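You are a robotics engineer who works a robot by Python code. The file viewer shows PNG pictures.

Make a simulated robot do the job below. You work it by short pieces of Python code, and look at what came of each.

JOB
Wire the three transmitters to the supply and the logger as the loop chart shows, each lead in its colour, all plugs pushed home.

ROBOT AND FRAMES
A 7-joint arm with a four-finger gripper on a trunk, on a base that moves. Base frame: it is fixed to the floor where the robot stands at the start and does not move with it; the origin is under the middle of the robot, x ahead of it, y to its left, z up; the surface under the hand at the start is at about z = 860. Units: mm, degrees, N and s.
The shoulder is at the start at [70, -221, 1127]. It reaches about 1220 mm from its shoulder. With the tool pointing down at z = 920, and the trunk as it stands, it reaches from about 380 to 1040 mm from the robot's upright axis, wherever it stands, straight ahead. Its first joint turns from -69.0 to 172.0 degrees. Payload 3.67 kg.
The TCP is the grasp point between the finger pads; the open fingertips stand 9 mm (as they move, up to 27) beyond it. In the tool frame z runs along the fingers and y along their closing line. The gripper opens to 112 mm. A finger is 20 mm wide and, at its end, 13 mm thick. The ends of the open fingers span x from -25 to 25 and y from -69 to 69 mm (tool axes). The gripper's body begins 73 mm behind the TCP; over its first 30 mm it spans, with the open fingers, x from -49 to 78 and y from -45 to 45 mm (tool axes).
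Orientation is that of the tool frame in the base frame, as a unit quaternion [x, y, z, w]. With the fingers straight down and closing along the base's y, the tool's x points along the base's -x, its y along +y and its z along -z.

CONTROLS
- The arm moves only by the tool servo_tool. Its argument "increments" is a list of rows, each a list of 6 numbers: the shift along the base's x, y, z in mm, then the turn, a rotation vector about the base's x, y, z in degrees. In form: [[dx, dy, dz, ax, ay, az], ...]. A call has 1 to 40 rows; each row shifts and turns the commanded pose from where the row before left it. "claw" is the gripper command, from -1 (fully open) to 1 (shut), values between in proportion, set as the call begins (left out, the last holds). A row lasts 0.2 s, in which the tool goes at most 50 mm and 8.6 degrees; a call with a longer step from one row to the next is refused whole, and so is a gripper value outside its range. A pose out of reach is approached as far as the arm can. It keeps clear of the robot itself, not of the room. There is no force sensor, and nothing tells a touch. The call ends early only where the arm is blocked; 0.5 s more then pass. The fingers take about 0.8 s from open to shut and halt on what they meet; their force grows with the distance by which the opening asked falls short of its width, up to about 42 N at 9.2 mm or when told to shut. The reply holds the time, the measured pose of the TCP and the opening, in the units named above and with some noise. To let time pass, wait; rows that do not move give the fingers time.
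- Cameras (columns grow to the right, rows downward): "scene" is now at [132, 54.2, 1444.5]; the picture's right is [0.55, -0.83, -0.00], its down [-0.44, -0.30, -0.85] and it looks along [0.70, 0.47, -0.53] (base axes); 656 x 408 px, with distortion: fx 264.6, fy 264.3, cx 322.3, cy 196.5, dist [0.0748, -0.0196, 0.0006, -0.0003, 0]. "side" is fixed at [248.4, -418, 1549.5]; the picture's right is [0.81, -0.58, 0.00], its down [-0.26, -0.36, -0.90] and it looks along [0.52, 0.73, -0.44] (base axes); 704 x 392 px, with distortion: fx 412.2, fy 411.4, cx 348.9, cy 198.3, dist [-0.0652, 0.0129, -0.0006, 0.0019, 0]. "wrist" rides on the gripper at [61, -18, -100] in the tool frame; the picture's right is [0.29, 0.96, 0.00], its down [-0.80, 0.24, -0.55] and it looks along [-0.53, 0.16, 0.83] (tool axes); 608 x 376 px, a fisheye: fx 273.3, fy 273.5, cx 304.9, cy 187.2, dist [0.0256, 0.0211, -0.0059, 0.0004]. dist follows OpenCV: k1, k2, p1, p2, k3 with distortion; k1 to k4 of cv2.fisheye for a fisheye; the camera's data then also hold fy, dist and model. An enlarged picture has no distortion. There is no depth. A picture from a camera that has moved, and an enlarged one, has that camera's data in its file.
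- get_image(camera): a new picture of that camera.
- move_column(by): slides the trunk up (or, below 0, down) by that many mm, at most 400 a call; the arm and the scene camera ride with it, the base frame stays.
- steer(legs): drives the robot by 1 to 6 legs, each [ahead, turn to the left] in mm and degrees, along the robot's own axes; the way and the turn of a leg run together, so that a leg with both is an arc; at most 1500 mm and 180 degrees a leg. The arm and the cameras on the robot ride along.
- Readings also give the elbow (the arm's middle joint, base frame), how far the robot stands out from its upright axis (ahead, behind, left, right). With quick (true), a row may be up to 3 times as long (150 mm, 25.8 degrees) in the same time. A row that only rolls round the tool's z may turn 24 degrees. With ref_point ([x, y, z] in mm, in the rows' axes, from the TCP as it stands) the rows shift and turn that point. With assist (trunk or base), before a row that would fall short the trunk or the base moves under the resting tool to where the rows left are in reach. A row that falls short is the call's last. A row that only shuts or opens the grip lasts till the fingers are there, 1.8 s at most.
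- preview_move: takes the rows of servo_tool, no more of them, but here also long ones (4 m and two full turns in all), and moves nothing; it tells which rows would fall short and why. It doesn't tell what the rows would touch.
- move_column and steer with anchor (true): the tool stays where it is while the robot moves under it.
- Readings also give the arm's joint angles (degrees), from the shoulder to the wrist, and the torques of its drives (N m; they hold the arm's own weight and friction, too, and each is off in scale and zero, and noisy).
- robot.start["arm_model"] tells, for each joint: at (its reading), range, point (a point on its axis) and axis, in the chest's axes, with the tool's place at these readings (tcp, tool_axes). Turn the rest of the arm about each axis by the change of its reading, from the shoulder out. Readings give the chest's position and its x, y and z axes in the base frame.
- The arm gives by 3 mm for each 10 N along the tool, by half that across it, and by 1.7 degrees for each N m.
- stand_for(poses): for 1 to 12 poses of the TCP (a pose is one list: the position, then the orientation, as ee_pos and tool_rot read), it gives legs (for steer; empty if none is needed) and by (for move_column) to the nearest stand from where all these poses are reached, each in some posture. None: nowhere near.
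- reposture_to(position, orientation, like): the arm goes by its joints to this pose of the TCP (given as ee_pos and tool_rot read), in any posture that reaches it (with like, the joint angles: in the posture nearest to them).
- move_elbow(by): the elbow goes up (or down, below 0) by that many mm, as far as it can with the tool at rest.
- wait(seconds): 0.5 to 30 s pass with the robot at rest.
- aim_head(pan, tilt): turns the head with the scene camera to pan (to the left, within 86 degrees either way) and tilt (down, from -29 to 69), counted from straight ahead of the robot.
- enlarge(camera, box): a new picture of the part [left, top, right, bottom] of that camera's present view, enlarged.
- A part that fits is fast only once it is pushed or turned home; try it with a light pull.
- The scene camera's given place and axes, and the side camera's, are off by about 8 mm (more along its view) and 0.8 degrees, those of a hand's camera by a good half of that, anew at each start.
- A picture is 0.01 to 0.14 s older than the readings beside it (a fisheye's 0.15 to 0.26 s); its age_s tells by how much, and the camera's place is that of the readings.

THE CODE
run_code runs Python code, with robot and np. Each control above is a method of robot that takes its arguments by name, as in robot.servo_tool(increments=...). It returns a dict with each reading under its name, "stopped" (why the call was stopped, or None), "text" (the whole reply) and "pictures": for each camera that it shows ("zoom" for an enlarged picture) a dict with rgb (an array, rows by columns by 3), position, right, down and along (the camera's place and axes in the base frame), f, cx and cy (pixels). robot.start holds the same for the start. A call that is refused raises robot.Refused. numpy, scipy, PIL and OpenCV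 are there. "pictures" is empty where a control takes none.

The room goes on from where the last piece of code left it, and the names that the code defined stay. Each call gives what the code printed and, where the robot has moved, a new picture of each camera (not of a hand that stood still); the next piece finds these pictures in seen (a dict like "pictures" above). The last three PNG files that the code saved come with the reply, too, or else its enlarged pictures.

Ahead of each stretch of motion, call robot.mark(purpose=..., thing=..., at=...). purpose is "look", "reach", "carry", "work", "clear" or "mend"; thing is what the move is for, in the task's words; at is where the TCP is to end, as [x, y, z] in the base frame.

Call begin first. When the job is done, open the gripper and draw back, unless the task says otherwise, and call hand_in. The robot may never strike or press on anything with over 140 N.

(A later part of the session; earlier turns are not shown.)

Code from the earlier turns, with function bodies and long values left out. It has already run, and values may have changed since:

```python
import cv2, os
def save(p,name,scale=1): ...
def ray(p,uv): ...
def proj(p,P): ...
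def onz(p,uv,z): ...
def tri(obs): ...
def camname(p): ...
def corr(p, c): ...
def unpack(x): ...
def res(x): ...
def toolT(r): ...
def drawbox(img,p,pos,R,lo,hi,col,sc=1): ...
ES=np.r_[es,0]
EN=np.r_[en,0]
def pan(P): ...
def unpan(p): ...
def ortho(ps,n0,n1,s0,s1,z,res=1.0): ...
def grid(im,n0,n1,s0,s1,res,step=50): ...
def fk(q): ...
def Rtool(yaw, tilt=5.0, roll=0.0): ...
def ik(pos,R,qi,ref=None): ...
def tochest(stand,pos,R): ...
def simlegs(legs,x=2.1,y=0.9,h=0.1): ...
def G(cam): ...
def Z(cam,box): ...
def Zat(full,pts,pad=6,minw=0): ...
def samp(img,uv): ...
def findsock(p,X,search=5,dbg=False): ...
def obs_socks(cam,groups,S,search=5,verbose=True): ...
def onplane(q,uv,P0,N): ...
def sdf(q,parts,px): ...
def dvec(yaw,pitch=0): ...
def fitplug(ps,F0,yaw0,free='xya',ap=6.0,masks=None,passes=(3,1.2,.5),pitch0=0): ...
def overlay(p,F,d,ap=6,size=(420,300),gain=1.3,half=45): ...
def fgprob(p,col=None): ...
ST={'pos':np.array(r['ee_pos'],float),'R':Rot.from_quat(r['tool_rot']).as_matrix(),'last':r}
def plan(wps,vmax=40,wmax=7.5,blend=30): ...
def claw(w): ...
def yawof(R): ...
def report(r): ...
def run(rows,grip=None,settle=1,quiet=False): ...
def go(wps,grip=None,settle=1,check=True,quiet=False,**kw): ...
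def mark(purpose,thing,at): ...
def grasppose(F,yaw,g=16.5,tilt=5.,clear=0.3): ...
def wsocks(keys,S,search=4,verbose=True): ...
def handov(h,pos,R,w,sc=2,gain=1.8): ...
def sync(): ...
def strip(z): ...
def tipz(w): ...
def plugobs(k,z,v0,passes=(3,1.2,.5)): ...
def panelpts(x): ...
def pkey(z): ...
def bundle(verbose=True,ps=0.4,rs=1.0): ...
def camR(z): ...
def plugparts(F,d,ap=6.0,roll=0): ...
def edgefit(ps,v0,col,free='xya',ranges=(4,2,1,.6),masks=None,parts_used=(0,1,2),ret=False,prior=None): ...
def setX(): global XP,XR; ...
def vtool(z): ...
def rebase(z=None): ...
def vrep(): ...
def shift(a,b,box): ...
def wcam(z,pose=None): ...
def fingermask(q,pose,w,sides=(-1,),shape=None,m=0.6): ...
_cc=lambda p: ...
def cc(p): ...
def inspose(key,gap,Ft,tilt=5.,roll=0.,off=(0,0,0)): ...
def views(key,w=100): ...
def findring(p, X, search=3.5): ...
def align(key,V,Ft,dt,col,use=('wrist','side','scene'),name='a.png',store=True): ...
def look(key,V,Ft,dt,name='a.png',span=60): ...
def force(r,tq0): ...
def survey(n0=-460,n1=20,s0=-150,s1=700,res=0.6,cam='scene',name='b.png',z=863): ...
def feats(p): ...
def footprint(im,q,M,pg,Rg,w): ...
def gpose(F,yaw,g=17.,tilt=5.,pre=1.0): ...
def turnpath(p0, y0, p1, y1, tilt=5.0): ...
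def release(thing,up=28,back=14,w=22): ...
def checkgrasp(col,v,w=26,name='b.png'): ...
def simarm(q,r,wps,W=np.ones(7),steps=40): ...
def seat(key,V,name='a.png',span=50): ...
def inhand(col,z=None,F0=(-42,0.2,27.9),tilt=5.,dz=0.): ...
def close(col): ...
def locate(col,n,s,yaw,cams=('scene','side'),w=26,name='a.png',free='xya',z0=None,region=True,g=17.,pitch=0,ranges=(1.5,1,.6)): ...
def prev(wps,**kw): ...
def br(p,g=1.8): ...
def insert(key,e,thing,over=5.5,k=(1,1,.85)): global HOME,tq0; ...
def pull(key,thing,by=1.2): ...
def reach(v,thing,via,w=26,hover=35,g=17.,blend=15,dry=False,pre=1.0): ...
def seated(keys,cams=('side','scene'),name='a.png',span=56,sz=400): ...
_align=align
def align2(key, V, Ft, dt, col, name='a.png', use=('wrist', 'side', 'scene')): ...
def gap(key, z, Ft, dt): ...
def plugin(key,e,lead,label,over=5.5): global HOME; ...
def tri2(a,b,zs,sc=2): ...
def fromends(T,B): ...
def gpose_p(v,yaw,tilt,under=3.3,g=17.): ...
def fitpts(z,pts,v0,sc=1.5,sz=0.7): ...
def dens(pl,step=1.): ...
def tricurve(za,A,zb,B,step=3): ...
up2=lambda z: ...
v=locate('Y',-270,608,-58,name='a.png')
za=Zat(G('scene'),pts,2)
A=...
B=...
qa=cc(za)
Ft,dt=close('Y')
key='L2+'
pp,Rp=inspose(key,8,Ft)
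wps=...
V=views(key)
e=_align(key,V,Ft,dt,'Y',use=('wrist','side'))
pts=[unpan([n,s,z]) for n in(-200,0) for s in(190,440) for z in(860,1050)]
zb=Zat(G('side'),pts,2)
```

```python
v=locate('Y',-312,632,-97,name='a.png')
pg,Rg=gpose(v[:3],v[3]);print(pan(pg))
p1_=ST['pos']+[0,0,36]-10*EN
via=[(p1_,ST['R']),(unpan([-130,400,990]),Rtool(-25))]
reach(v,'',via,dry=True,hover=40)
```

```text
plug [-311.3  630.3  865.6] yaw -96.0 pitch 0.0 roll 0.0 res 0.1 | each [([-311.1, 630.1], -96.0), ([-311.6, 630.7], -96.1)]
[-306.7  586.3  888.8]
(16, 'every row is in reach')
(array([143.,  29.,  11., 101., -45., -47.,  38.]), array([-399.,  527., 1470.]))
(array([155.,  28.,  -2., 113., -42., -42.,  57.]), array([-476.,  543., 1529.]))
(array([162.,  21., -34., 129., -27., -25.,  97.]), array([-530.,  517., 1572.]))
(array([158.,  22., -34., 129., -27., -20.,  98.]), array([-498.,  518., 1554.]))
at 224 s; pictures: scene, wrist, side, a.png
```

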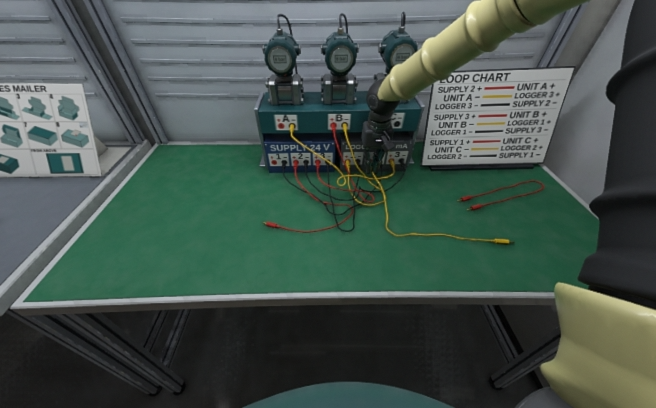

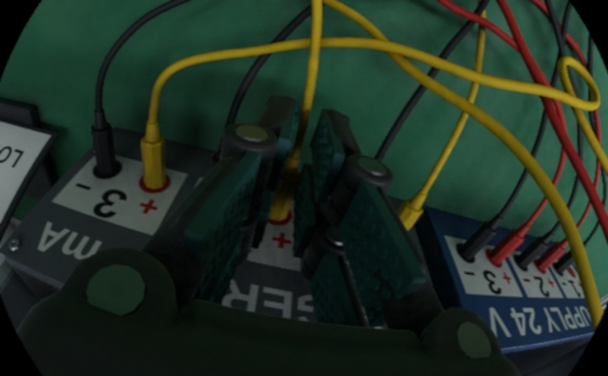

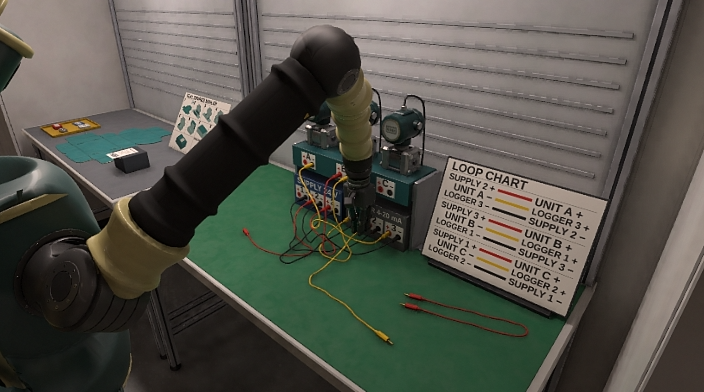

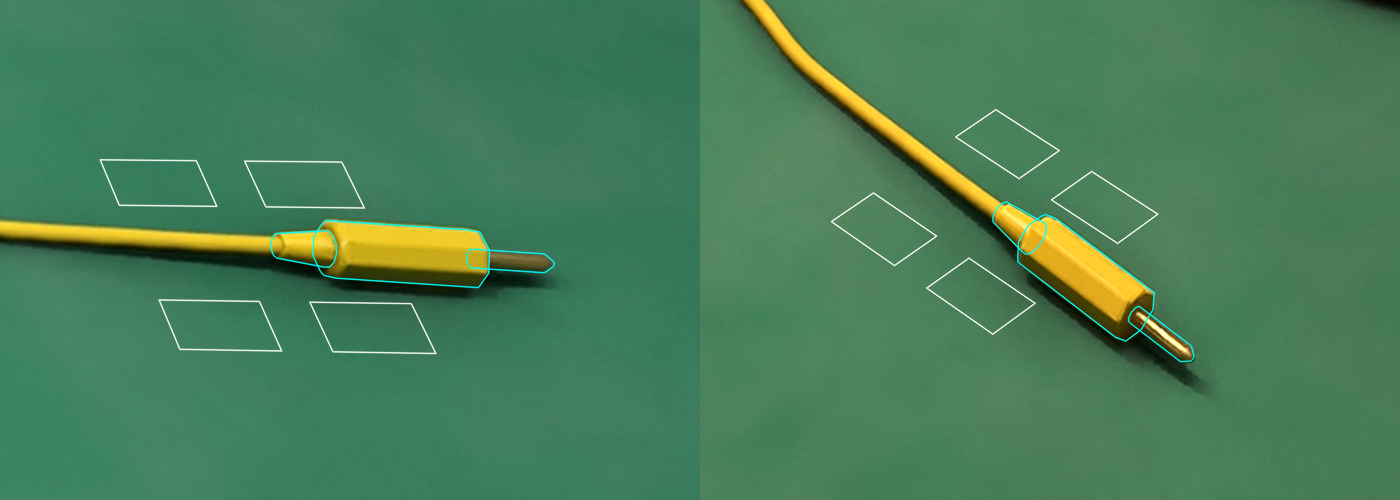

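```python
def hovercheck(col,v,w=26,name='b.png'):
    q=wcam(G('wrist'));uv=proj(q,v[:3]-12*dvec(v[3]));z=Z('wrist',[uv[0]-55,uv[1]-55,uv[0]+55,uv[1]+55]);z['q']=wcam(z)
    M=fingermask(z['q'],(ST['pos'],ST['R']),w)
    im=overlay(z,v[:3],dvec(v[3]),5.9,(600,600),1.6,30);save(im,name)
    # is the plug's colour where it is expected?
    c=np.nanmean(np.stack([samp(z['rgb'][...,k].astype(np.float32),proj(z['q'],np.array([v[:3]-t*dvec(v[3]) for t in(5,10,15,20,25)]))) for k in range(3)],-1),0)
    assert c[0]>c[2]*1.5 and c[0]>.75*c[1],('the plug has moved',c)
    u,e,n,_=edgefit([z],np.r_[v[:3],v[3],0,5.9],col,'xya',masks=[M],ret=True)
    save(overlay(z,u[:3],dvec(u[3]),5.9,(600,600),1.6,30),name)
    print('hover: shift',pan(u[:3])-pan(v[:3]),'dyaw',round(u[3]-v[3],1),'res',round(e,2),n);assert e<.2 and n>100
    return np.r_[u[:4],0,5.9,0]
def reach2(v,col,thing,via,w=26,hover=35,blend=15,pre=1.0):
    pg,Rg=gpose(v[:3],v[3],pre=pre);mark('reach',thing,pg)
    go(via+[(pg+[0,0,hover+25],Rg),(pg+[0,0,hover-10],Rg)],grip=w,settle=0,blend=blend,quiet=True)
    u=hovercheck(col,v,w);pg,Rg=gpose(u[:3],u[3],pre=pre)
    go([(pg+[0,0,6],Rg)],settle=0,quiet=True,vmax=25);r=go([(pg,Rg)],settle=1,vmax=5);print('elbow',pan(r['elbow']));return u
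v[:3]+=0.9*EN+2.8*ES
release('third yellow lead, plug in LOGGER 2 +',w=21,up=36,back=10)
v=reach2(v,'Y','third yellow lead, second plug (for UNIT C -)',via,hover=35)
u,Ft0=checkgrasp('Y',v,name='a.png')
```

```text
hover: shift [-0.3 -0.7  0. ] dyaw 0.4 res 0.07 177
t 230.0 tcp [-306.4  586.3  889.1] err(n,s,z) [-0.1 -2.1  0.3] rot [ 0.3 -0.1 -0. ] grip 26.1 q [157  23 -34 130 -28 -20  98] chest z 1126.8 
elbow [-494.6  525.1 1549.4]
plug in open hand [-42.4   0.2  28. ] dyaw 0.0 res 0.06 164 shift [0.2 0.5 0. ]
at 230 s; pictures: scene, wrist, side, b.png, a.png
```

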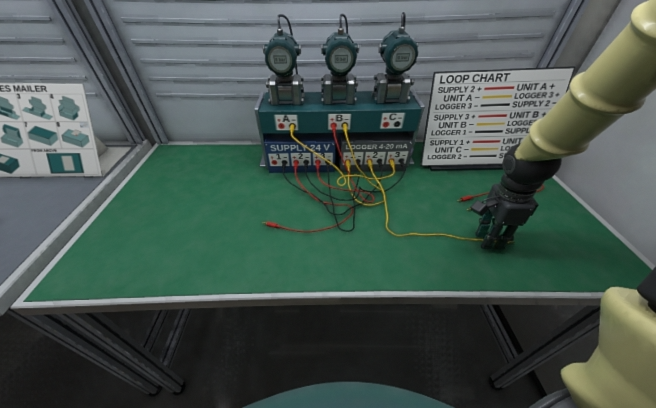

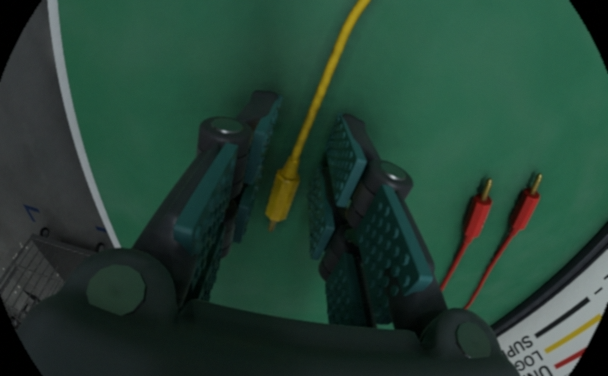

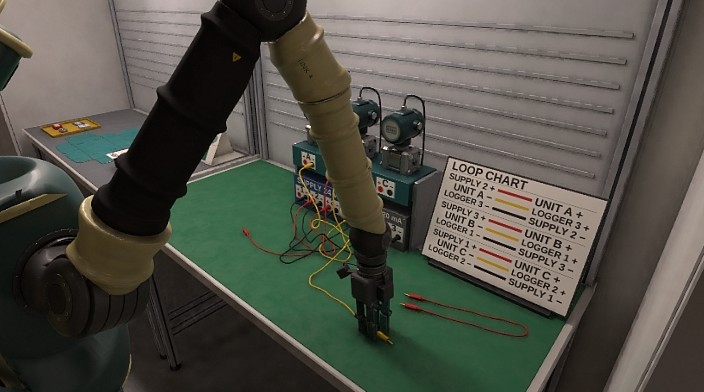

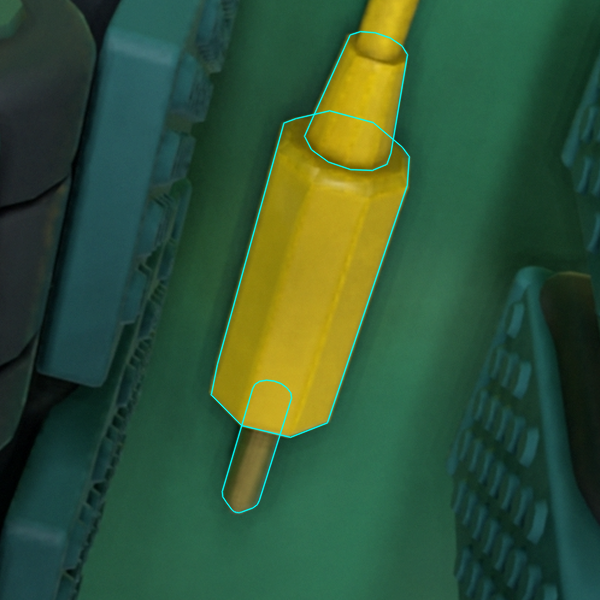

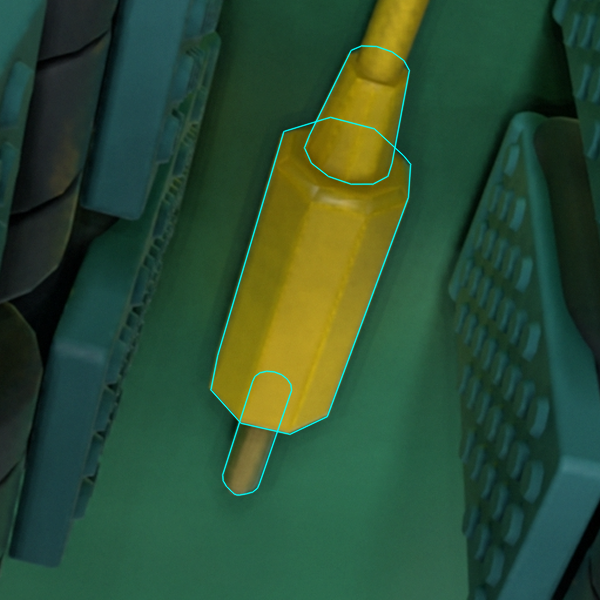

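```python
Ft,dt=close('Y')
key='C-';pp,Rp=inspose(key,9,Ft);print(pan(pp))
mark('carry','third yellow lead, plug to UNIT C -',pp)
wps=[(ST['pos']+[0,0,45]+10*EN-8*ES,Rtool(-88)),(unpan([-160,450,1030]),Rtool(-22)),(pp-27*EN,Rp),(pp,Rp)]
print(prev(wps,vmax=32,blend=20));assert 'every row' in prev(wps,vmax=32,blend=20)[1]
r=go(wps,vmax=32,blend=20,settle=2)
V=views(key);e=_align(key,V,Ft,dt,'Y',use=('wrist','side'))
```

```text
t 230.8 tcp [-308.6  587.5  888. ] err(n,s,z) [-2.2 -0.8 -0.8] rot [ 0.1 -0.2 -0. ] grip 12.5 q [157  23 -34 130 -28 -19  98] chest z 1126.6 
in hand F [-42.3, 0.73, 27.99] yaw 1.52 res 0.07 85
[ -63.9  390.1 1062.5]
(16, 'every row is in reach')
t 234.6 tcp [ -64.2  388.9 1061.4] err(n,s,z) [-0.3 -1.2 -1.1] rot [ 0.1  0.  -0.2] grip 11.9 q [154  34   8 101 -43 -55  32] chest z 1127.4 
wrist: sock [0.  1.8 1.4] ring 47 n 29 res 0.08 | side: sock [-0.  -0.2 -0.2] ring 54 n 14 res 0.07 | scene: unused (3)
tip - socket (n,s,z) [-10.81, -1.34, 0.51] vs commanded [-1.8 -0.9  0.5] resid [0.  0.1 0.2 0.2]
at 235 s; pictures: scene, wrist, side, c.png, a.png
```

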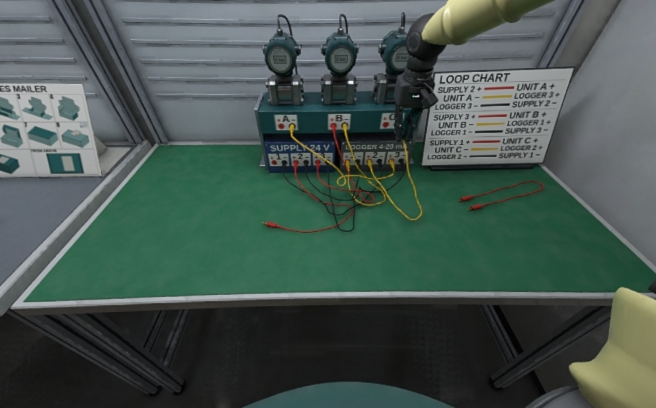

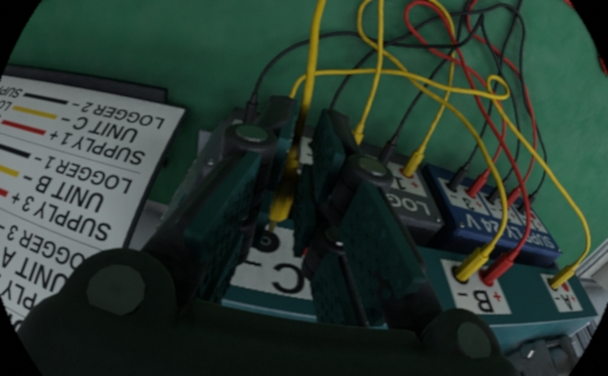

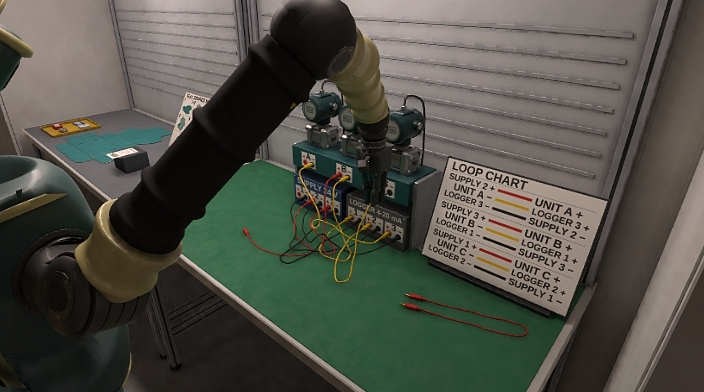

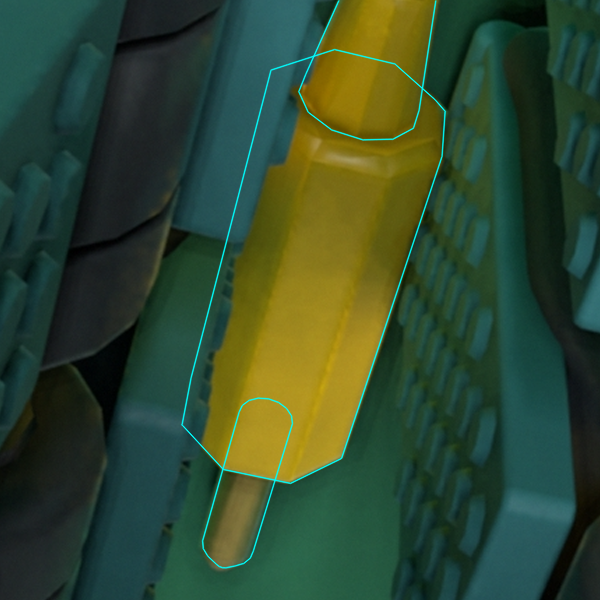

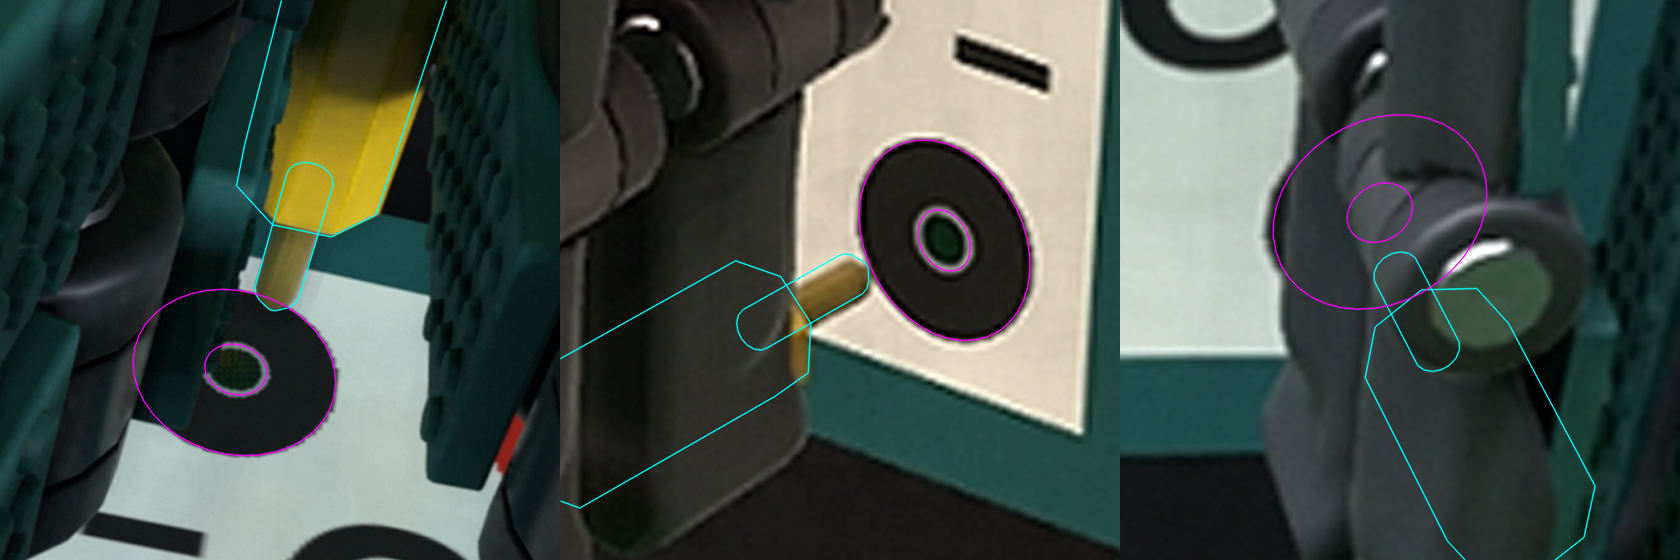

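```python
plugin(key,e,'third yellow lead','UNIT C -')
im=survey(s0=-100,s1=900,res=.66)
va=locate('R',-153,582,106,name='c.png');vb=locate('R',-191,595,106,name='c.png')
```

```text
t 236.8 tcp [ -37.9  390.2 1062.4] err(n,s,z) [-5.3 -1.3  0.3] rot [-0.1  0.4  0.1] grip 11.9 q [151  34   9  97 -42 -57  30] chest z 1127.2 
force [10.9  3.4  0.6] gap 0.22
t 237.6 tcp [ -39.1  390.7 1059.9] err(n,s,z) [-0.7 -0.8 -2.2] rot [ 0.1 -0.2 -0.1] grip 11.9 q [152  34   9  98 -43 -56  30] chest z 1128.0 
force [-4.8 -0.1 -1.2] gap 0.37
plug [-151.3  580.2  865.6] yaw 108.9 pitch 0.0 roll 0.0 res 0.14 | each [([-151.0, 580.4], 109.0), ([-151.7, 580.3], 109.2)]
plug [-189.3  593.3  865.6] yaw 109.1 pitch 0.0 roll 0.0 res 0.06 | each [([-189.3, 593.3], 109.1), ([-189.4, 593.4], 109.3)]
at 238 s; pictures: scene, wrist, side, a.png, b.png, c.png
```

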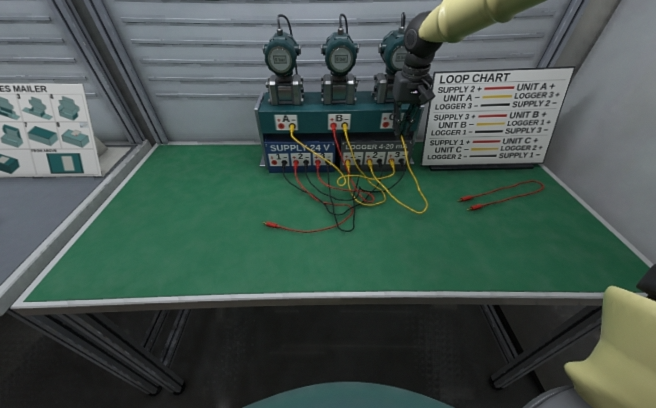

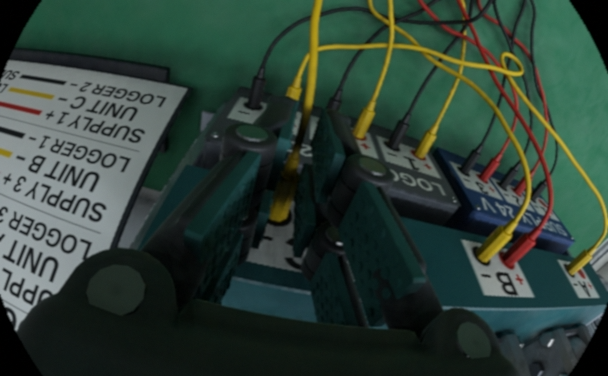

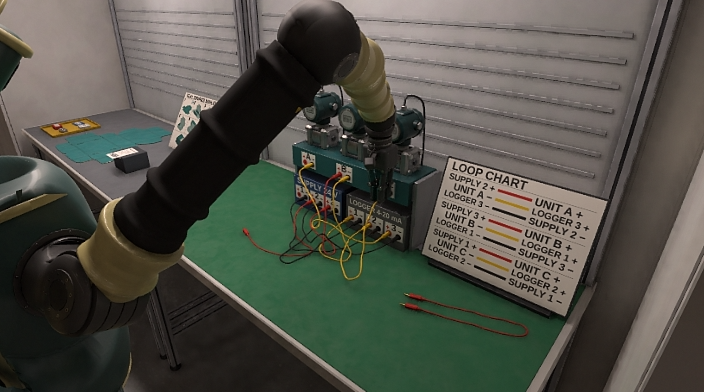

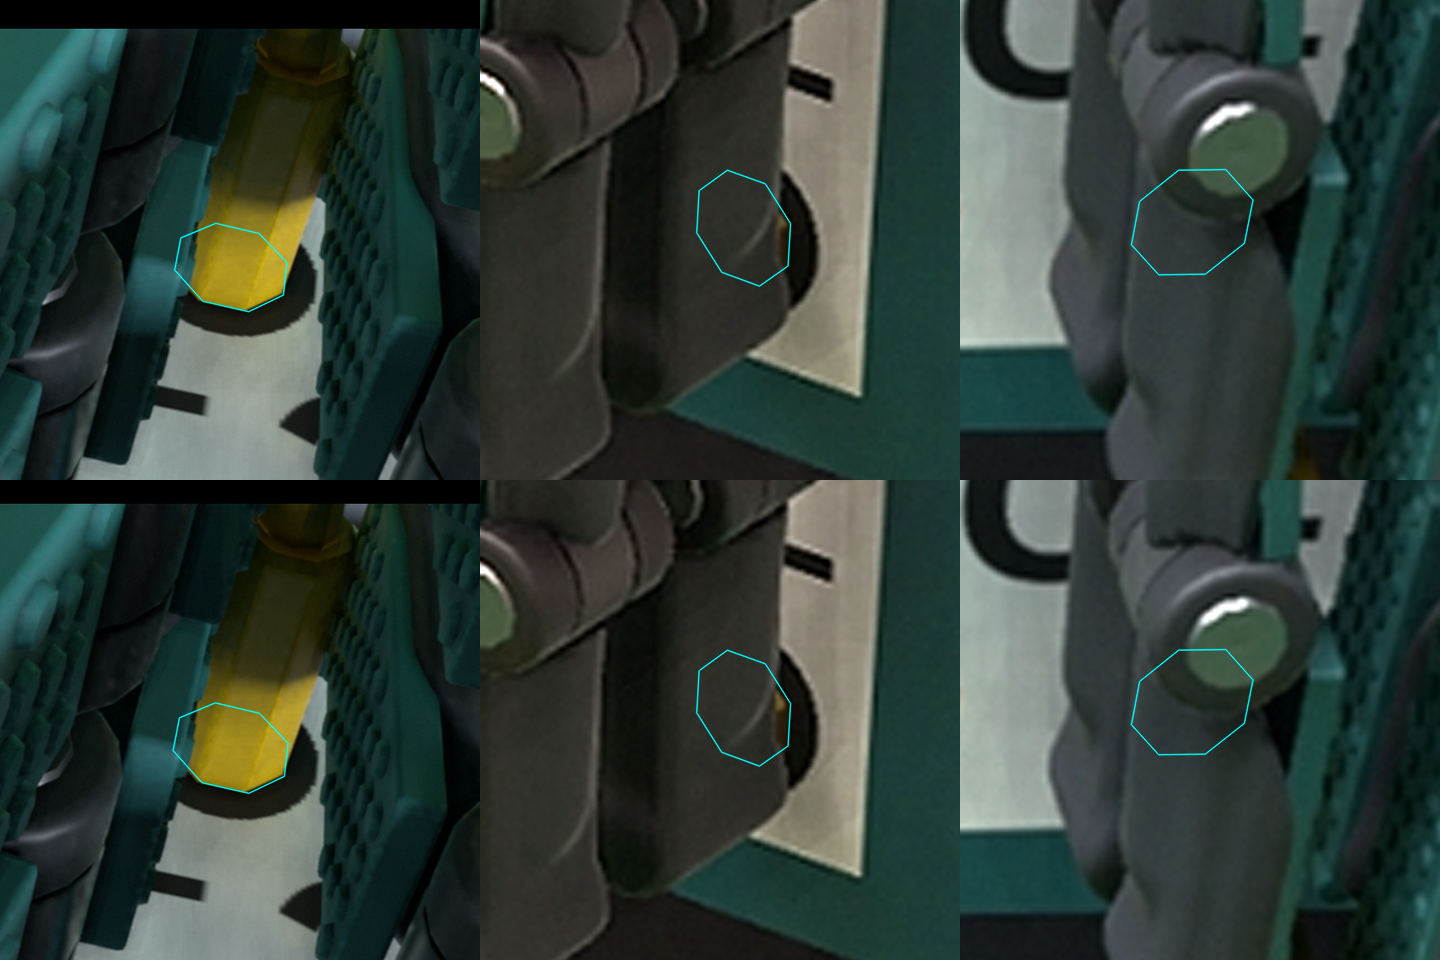

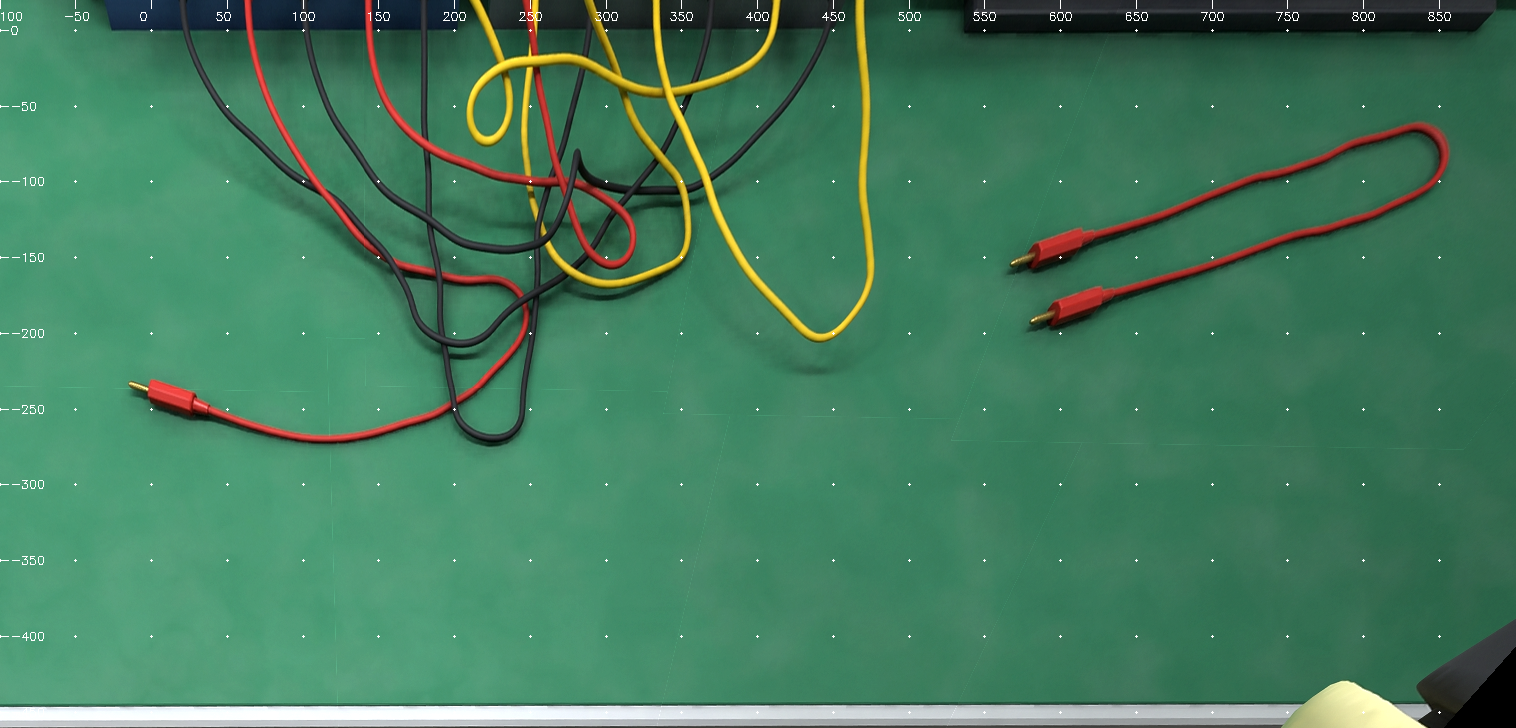

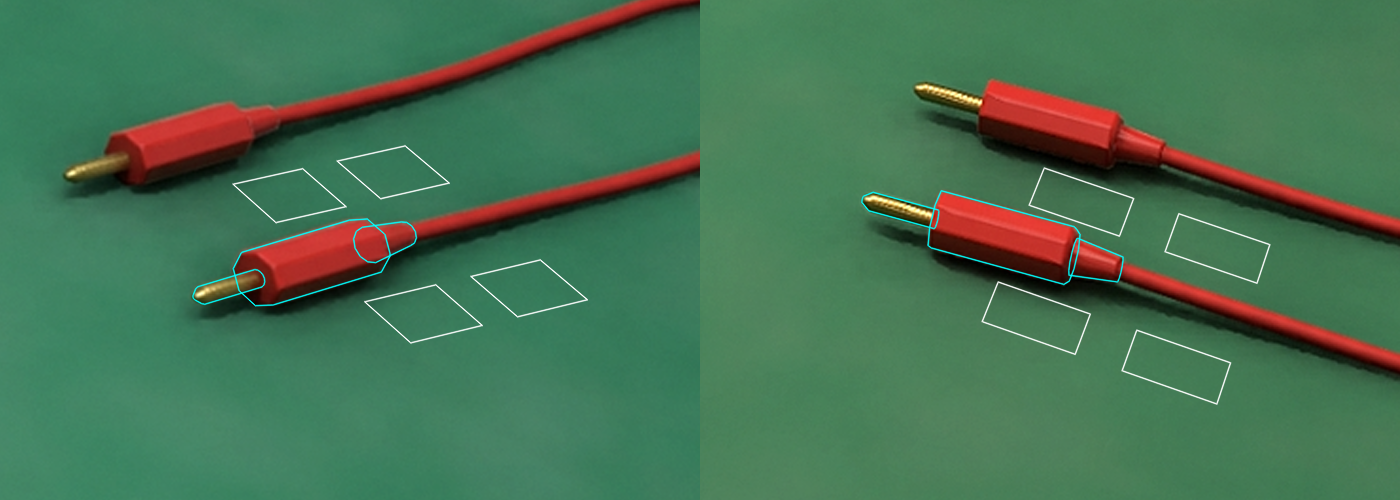

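```python
v=va.copy();v[:3]+=0.7*EN+2.0*ES
pg,Rg=gpose(v[:3],v[3]);print(pan(pg))
p1_=ST['pos']+[0,0,24]-16*EN
via=[(p1_,ST['R']),(unpan([-125,480,1075]),Rtool(25)),(unpan([-150,590,1000]),Rtool(85))]
reach(v,'',via,dry=True,hover=40)
print(robot.start['arm_model'])
print(ST['last']['text'])
```

```text
[-136.2  624.1  888.8]
(18, 'every row is in reach')
(array([154.,  34.,   9.,  99., -42., -58.,  31.]), array([-468.,  585., 1504.]))
(array([166.,  47.,   3., 108., -52., -62.,   7.]), array([-540.,  699., 1466.]))
(array([174.,  67.,  -3., 106., -65., -73., -56.]), array([-575.,  812., 1329.]))
(array([168.,  72.,  -1., 102., -70., -73., -83.]), array([-557.,  825., 1276.]))
(array([164.,  73.,   0., 102., -72., -70., -83.]), array([-550.,  825., 1264.]))
{'at': [169.39, 2.7, 35.54, 86.66, -8.33, -86.24, 35.32], 'range': [[-66.0, 170.0], [-23.0, 147.0], [-147.0, 147.0], [2.0, 144.0], [-164.0, 164.0], [-115.0, 115.0], [-172.0, 172.0]], 'point': [[69.9, -136.0, 0.1], [69.9, -221.3, 0.1], [98.5, -228.6, 153.3], [194.8, -224.4, 506.2], [324.9, -138.8, 532.3], [590.7, 49.5, 510.9], [590.7, 49.5, 455.9]], 'axis': [[0.0, -1.0, 0.0002], [0.9829, 0.0, -0.1839], [0.1837, -0.0468, 0.9819], [-0.5643, 0.8129, 0.1444], [0.8142, 0.5768, -0.0654], [0.5781, -0.816, 0.0002], [0.0002, -0.0001, -1.0]], 'slides': [False, False, False, False, False, False, False], 'tcp': [590.7, 49.5, 289.4], 'tool_axes': [[-1.0, 0.0, -0.0002], [0.0, 1.0, -0.0001], [0.0002, -0.0001, -1.0]]}
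time_s: 237.6
ee_pos: [913.1, 378.5, 1059.9]
tool_rot: [-0.118, 0.992, 0.006, 0.045]
grip_width: 11.9
joint angles: [151.5, 33.9, 9.0, 97.6, -42.9, -56.1, 30.5]
joint torques: [44.17, -11.81, 7.45, -11.36, 0.5, -1.06, -0.07]
elbow: [558.7, 102.3, 1490.2]
joints allow a turn about the tool's z of: [210.0, -220.0]
trunk travel left (down, up): [-575.0, 265.0]
robot x, y, heading: [42.7, 391.5, 29.2]
stands out: [800.0, 280.0, 300.0, 596.0]
chest position: [41.9, 392.5, 1128.0]
chest axes: [[0.874, 0.486, -0.0004], [-0.486, 0.874, 0.0005], [0.0006, -0.0003, 1.0]]
head pan, tilt: [-14.9, 42.0]
at 238 s; pictures: scene, wrist, side
```

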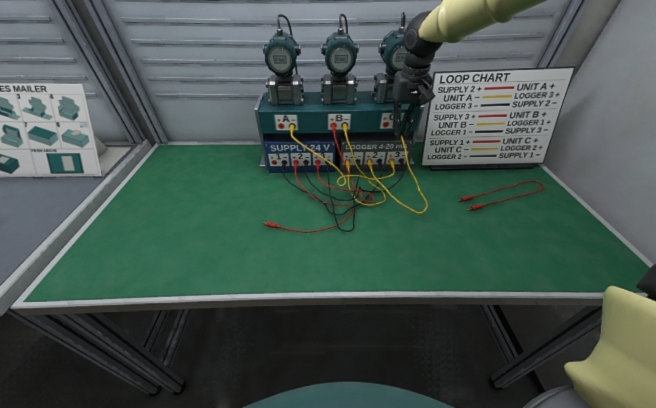

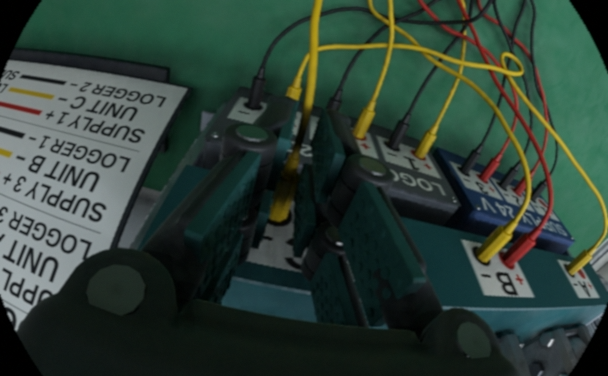

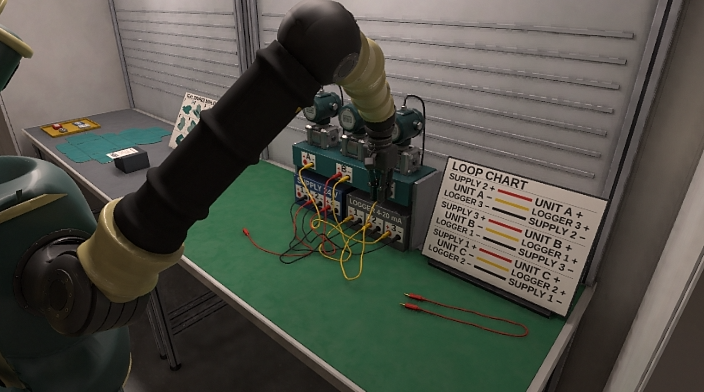

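```python
print('side cam',pan(np.array([248.4,-418,1549.5])))
fs=G('side');fc=G('scene')
via=[(p1_,ST['R']),(unpan([-95,475,1065]),Rtool(15)),(unpan([-130,585,975]),Rtool(70))]
reach(v,'',via,dry=True,hover=40)
im=br(fs,1.3).copy();im=cv2.resize(im,None,fx=2,fy=2,interpolation=cv2.INTER_CUBIC);im2=cv2.resize(br(fc,1.3),None,fx=2,fy=2,interpolation=cv2.INTER_CUBIC)
for I,f in((im,fs),(im2,fc)):
    for s_ in(900,980):
        for zz in(860,):
            P=np.array([unpan([n,s_,zz]) for n in np.linspace(-450,200,30)]);cv2.polylines(I,[np.round(proj(cc(f),P)*2).astype(np.int32)],False,(255,0,255),1)
save(im,'a.png');save(im2,'b.png')
```

```text
side cam [-872.8 1008.2 1549.5]
(18, 'every row is in reach')
(array([154.,  34.,   9.,  99., -42., -58.,  31.]), array([-468.,  585., 1504.]))
(array([162.,  44.,   3., 104., -50., -59.,  15.]), array([-513.,  671., 1474.]))
(array([168.,  64.,  -2., 105., -64., -67., -42.]), array([-552.,  795., 1344.]))
(array([168.,  71.,  -1., 102., -69., -72., -83.]), array([-556.,  823., 1282.]))
(array([164.,  72.,  -1., 102., -71., -70., -83.]), array([-549.,  823., 1270.]))
at 238 s; pictures: scene, wrist, side, a.png, b.png
```

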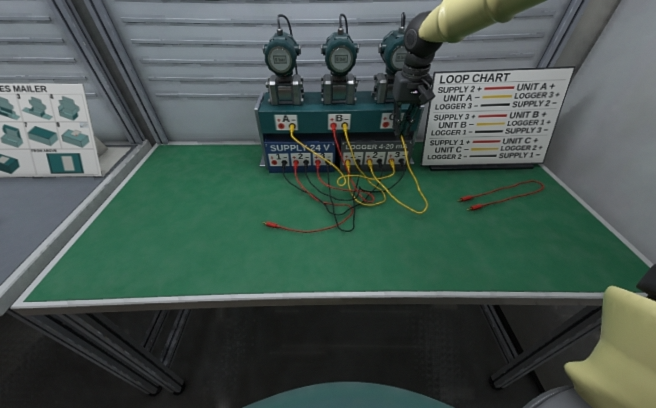

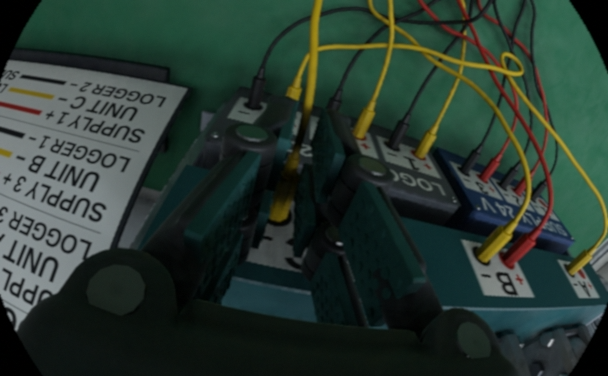

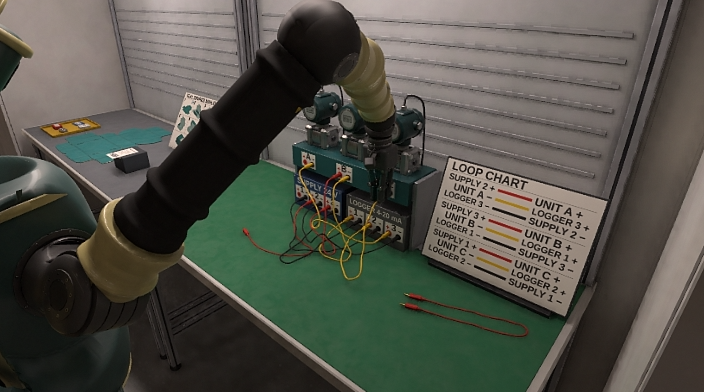

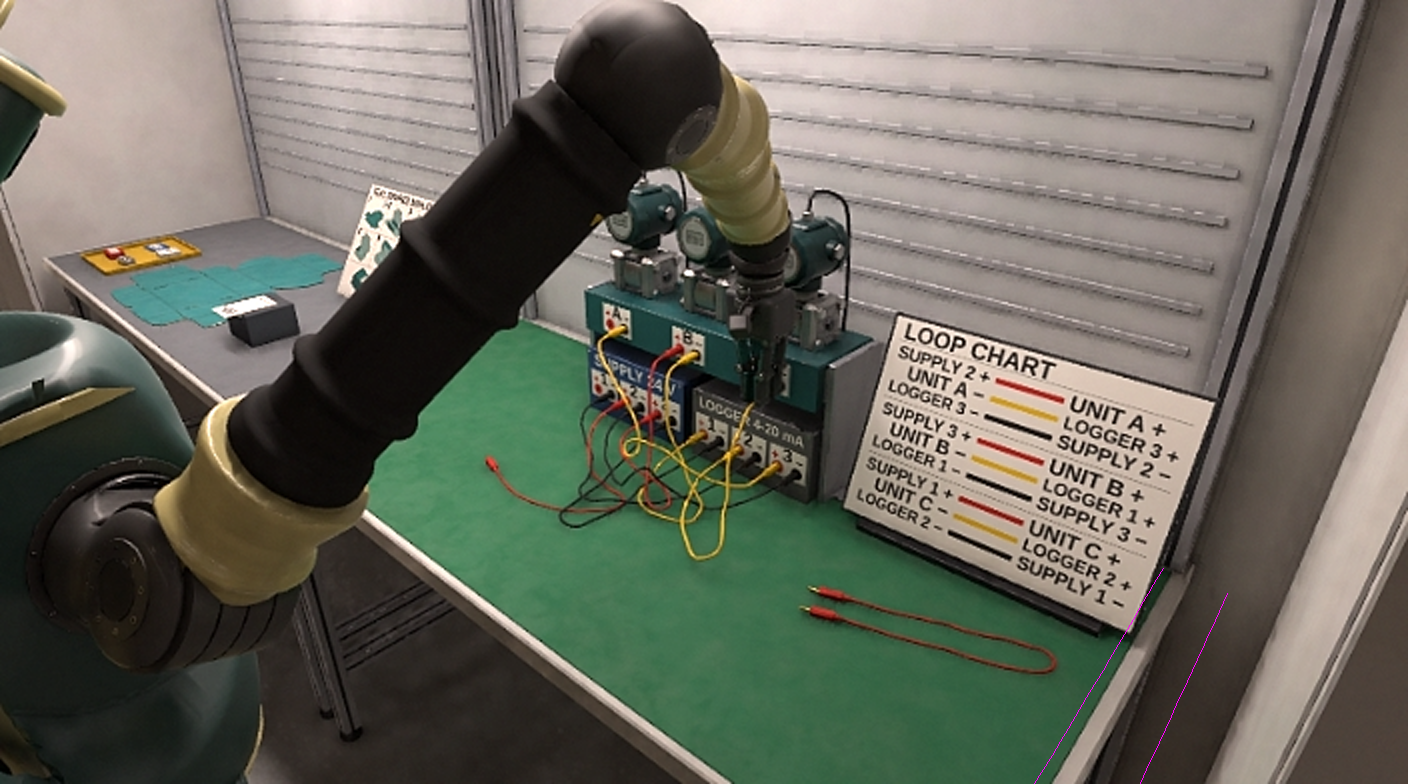

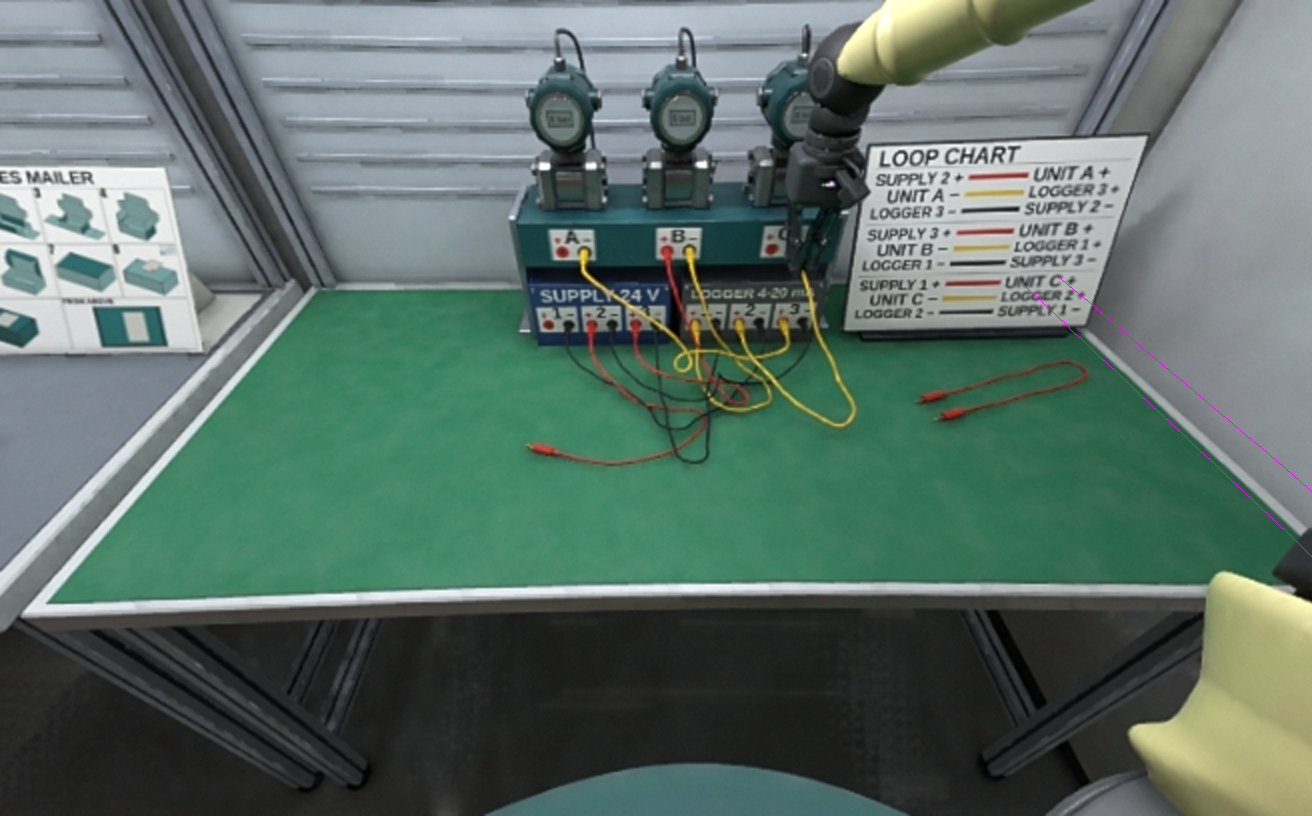

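```python
release('third yellow lead, plug in UNIT C -',w=23,up=24,back=16)
v=reach2(v,'R','third red lead, first plug (for UNIT C +)',via,hover=35,blend=18)
u,Ft0=checkgrasp('R',v,name='a.png')
```

```text
hover: shift [-0.2 -0.2  0. ] dyaw 0.4 res 0.03 178
t 244.8 tcp [-136.9  622.8  889.6] err(n,s,z) [-0.8 -1.1  0.8] rot [ 0.1 -0.1  0. ] grip 26.0 q [164  73   0 103 -71 -69 -83] chest z 1126.3 
elbow [-548.5  825.5 1267.4]
plug in open hand [-40.8  -0.3  27.9] dyaw -0.1 res 0.11 164 shift [0.6 1.  0. ]
at 245 s; pictures: scene, wrist, side, b.png, a.png
```

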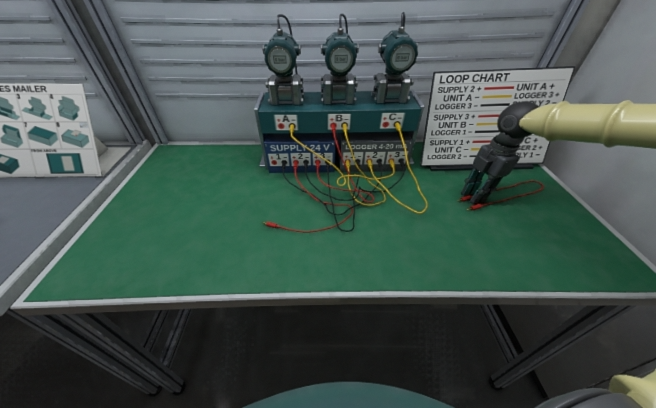

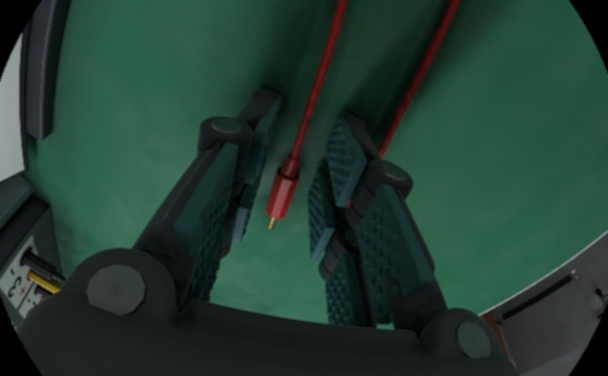

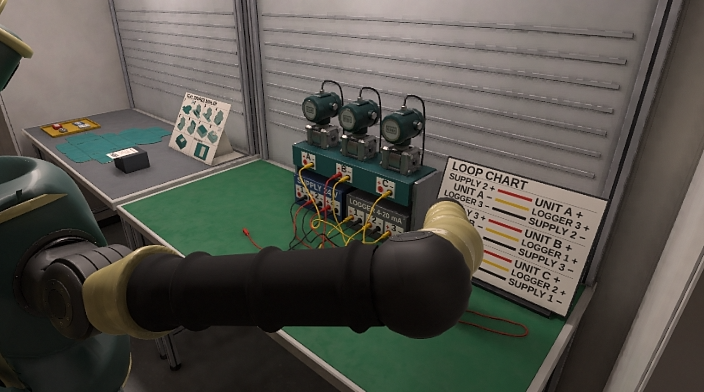

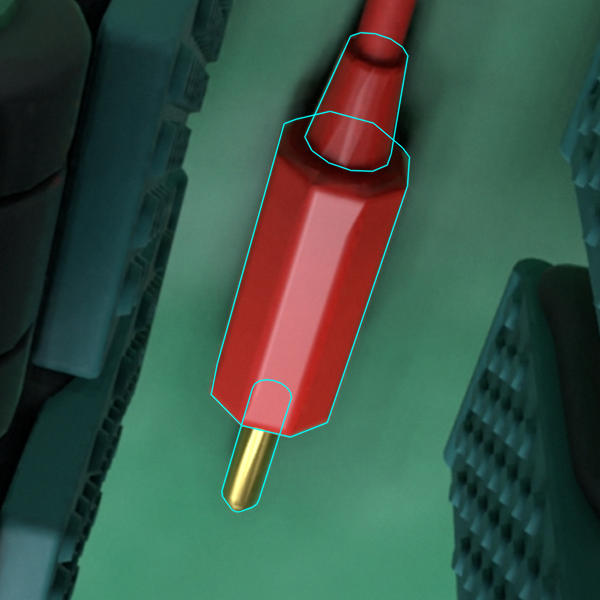

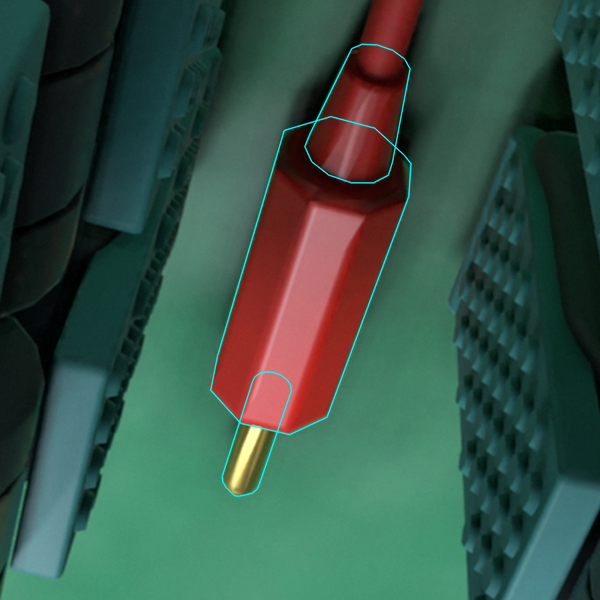

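```python
Ft,dt=close('R')
key='C+';pp,Rp=inspose(key,9,Ft);print(pan(pp))
mark('carry','third red lead, plug to UNIT C +',pp)
wps=[(ST['pos']+[0,0,42]-8*ES,Rtool(100)),(unpan([-125,545,1010]),Rtool(55)),(unpan([-110,440,1085]),Rtool(12)),(pp-36*EN+[0,0,16]+4*ES,Rp),(pp-16*EN,Rp),(pp,Rp)]
print(prev(wps,vmax=32,blend=18));assert 'every row' in prev(wps,vmax=32,blend=18)[1]
[print(o) for o in simarm(ST['last']['joint angles'],ST['last'],wps)]
r=go(wps,vmax=32,blend=18,settle=2)
V=views(key);e=_align(key,V,Ft,dt,'R',use=('wrist','side'))
```

```text
t 245.8 tcp [-138.   622.   888.5] err(n,s,z) [-1.9 -1.9 -0.3] rot [0.1 0.1 0. ] grip 11.9 q [164  72   0 103 -71 -69 -83] chest z 1126.2 
in hand F [-42.29, 0.49, 27.99] yaw 0.95 res 0.08 83
[ -64.   355.9 1062.5]
(19, 'every row is in reach')
(array([168.,  70.,  -1., 103., -69., -71., -74.]), array([-555.,  820., 1288.]))
(array([167.,  58.,   1., 106., -60., -65., -25.]), array([-543.,  766., 1385.]))
(array([163.,  41.,   5., 107., -48., -59.,  20.]), array([-520.,  652., 1494.]))
(array([157.,  32.,   8., 106., -43., -55.,  35.]), array([-488.,  577., 1521.]))
(array([154.,  32.,   9., 104., -43., -54.,  35.]), array([-467.,  568., 1510.]))
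(array([153.,  32.,  10., 101., -42., -55.,  34.]), array([-457.,  564., 1505.]))
t 250.8 tcp [ -64.7  356.6 1061. ] err(n,s,z) [-0.7  0.7 -1.5] rot [ 0.1  0.  -0.1] grip 12.5 q [153  33  10 102 -43 -55  35] chest z 1126.5 
wrist: sock [0.  1.2 2.3] ring 63 n 29 res 0.06 | side: sock [-0.  -0.2 -0.1] ring 46 n 20 res 0.07 | scene: unused (18)
tip - socket (n,s,z) [-10.95, -1.26, -0.42] vs commanded [-2.  -1.  -0.4] resid [0.  0.  0.2 0. ]
at 251 s; pictures: scene, wrist, side, c.png, a.png
```

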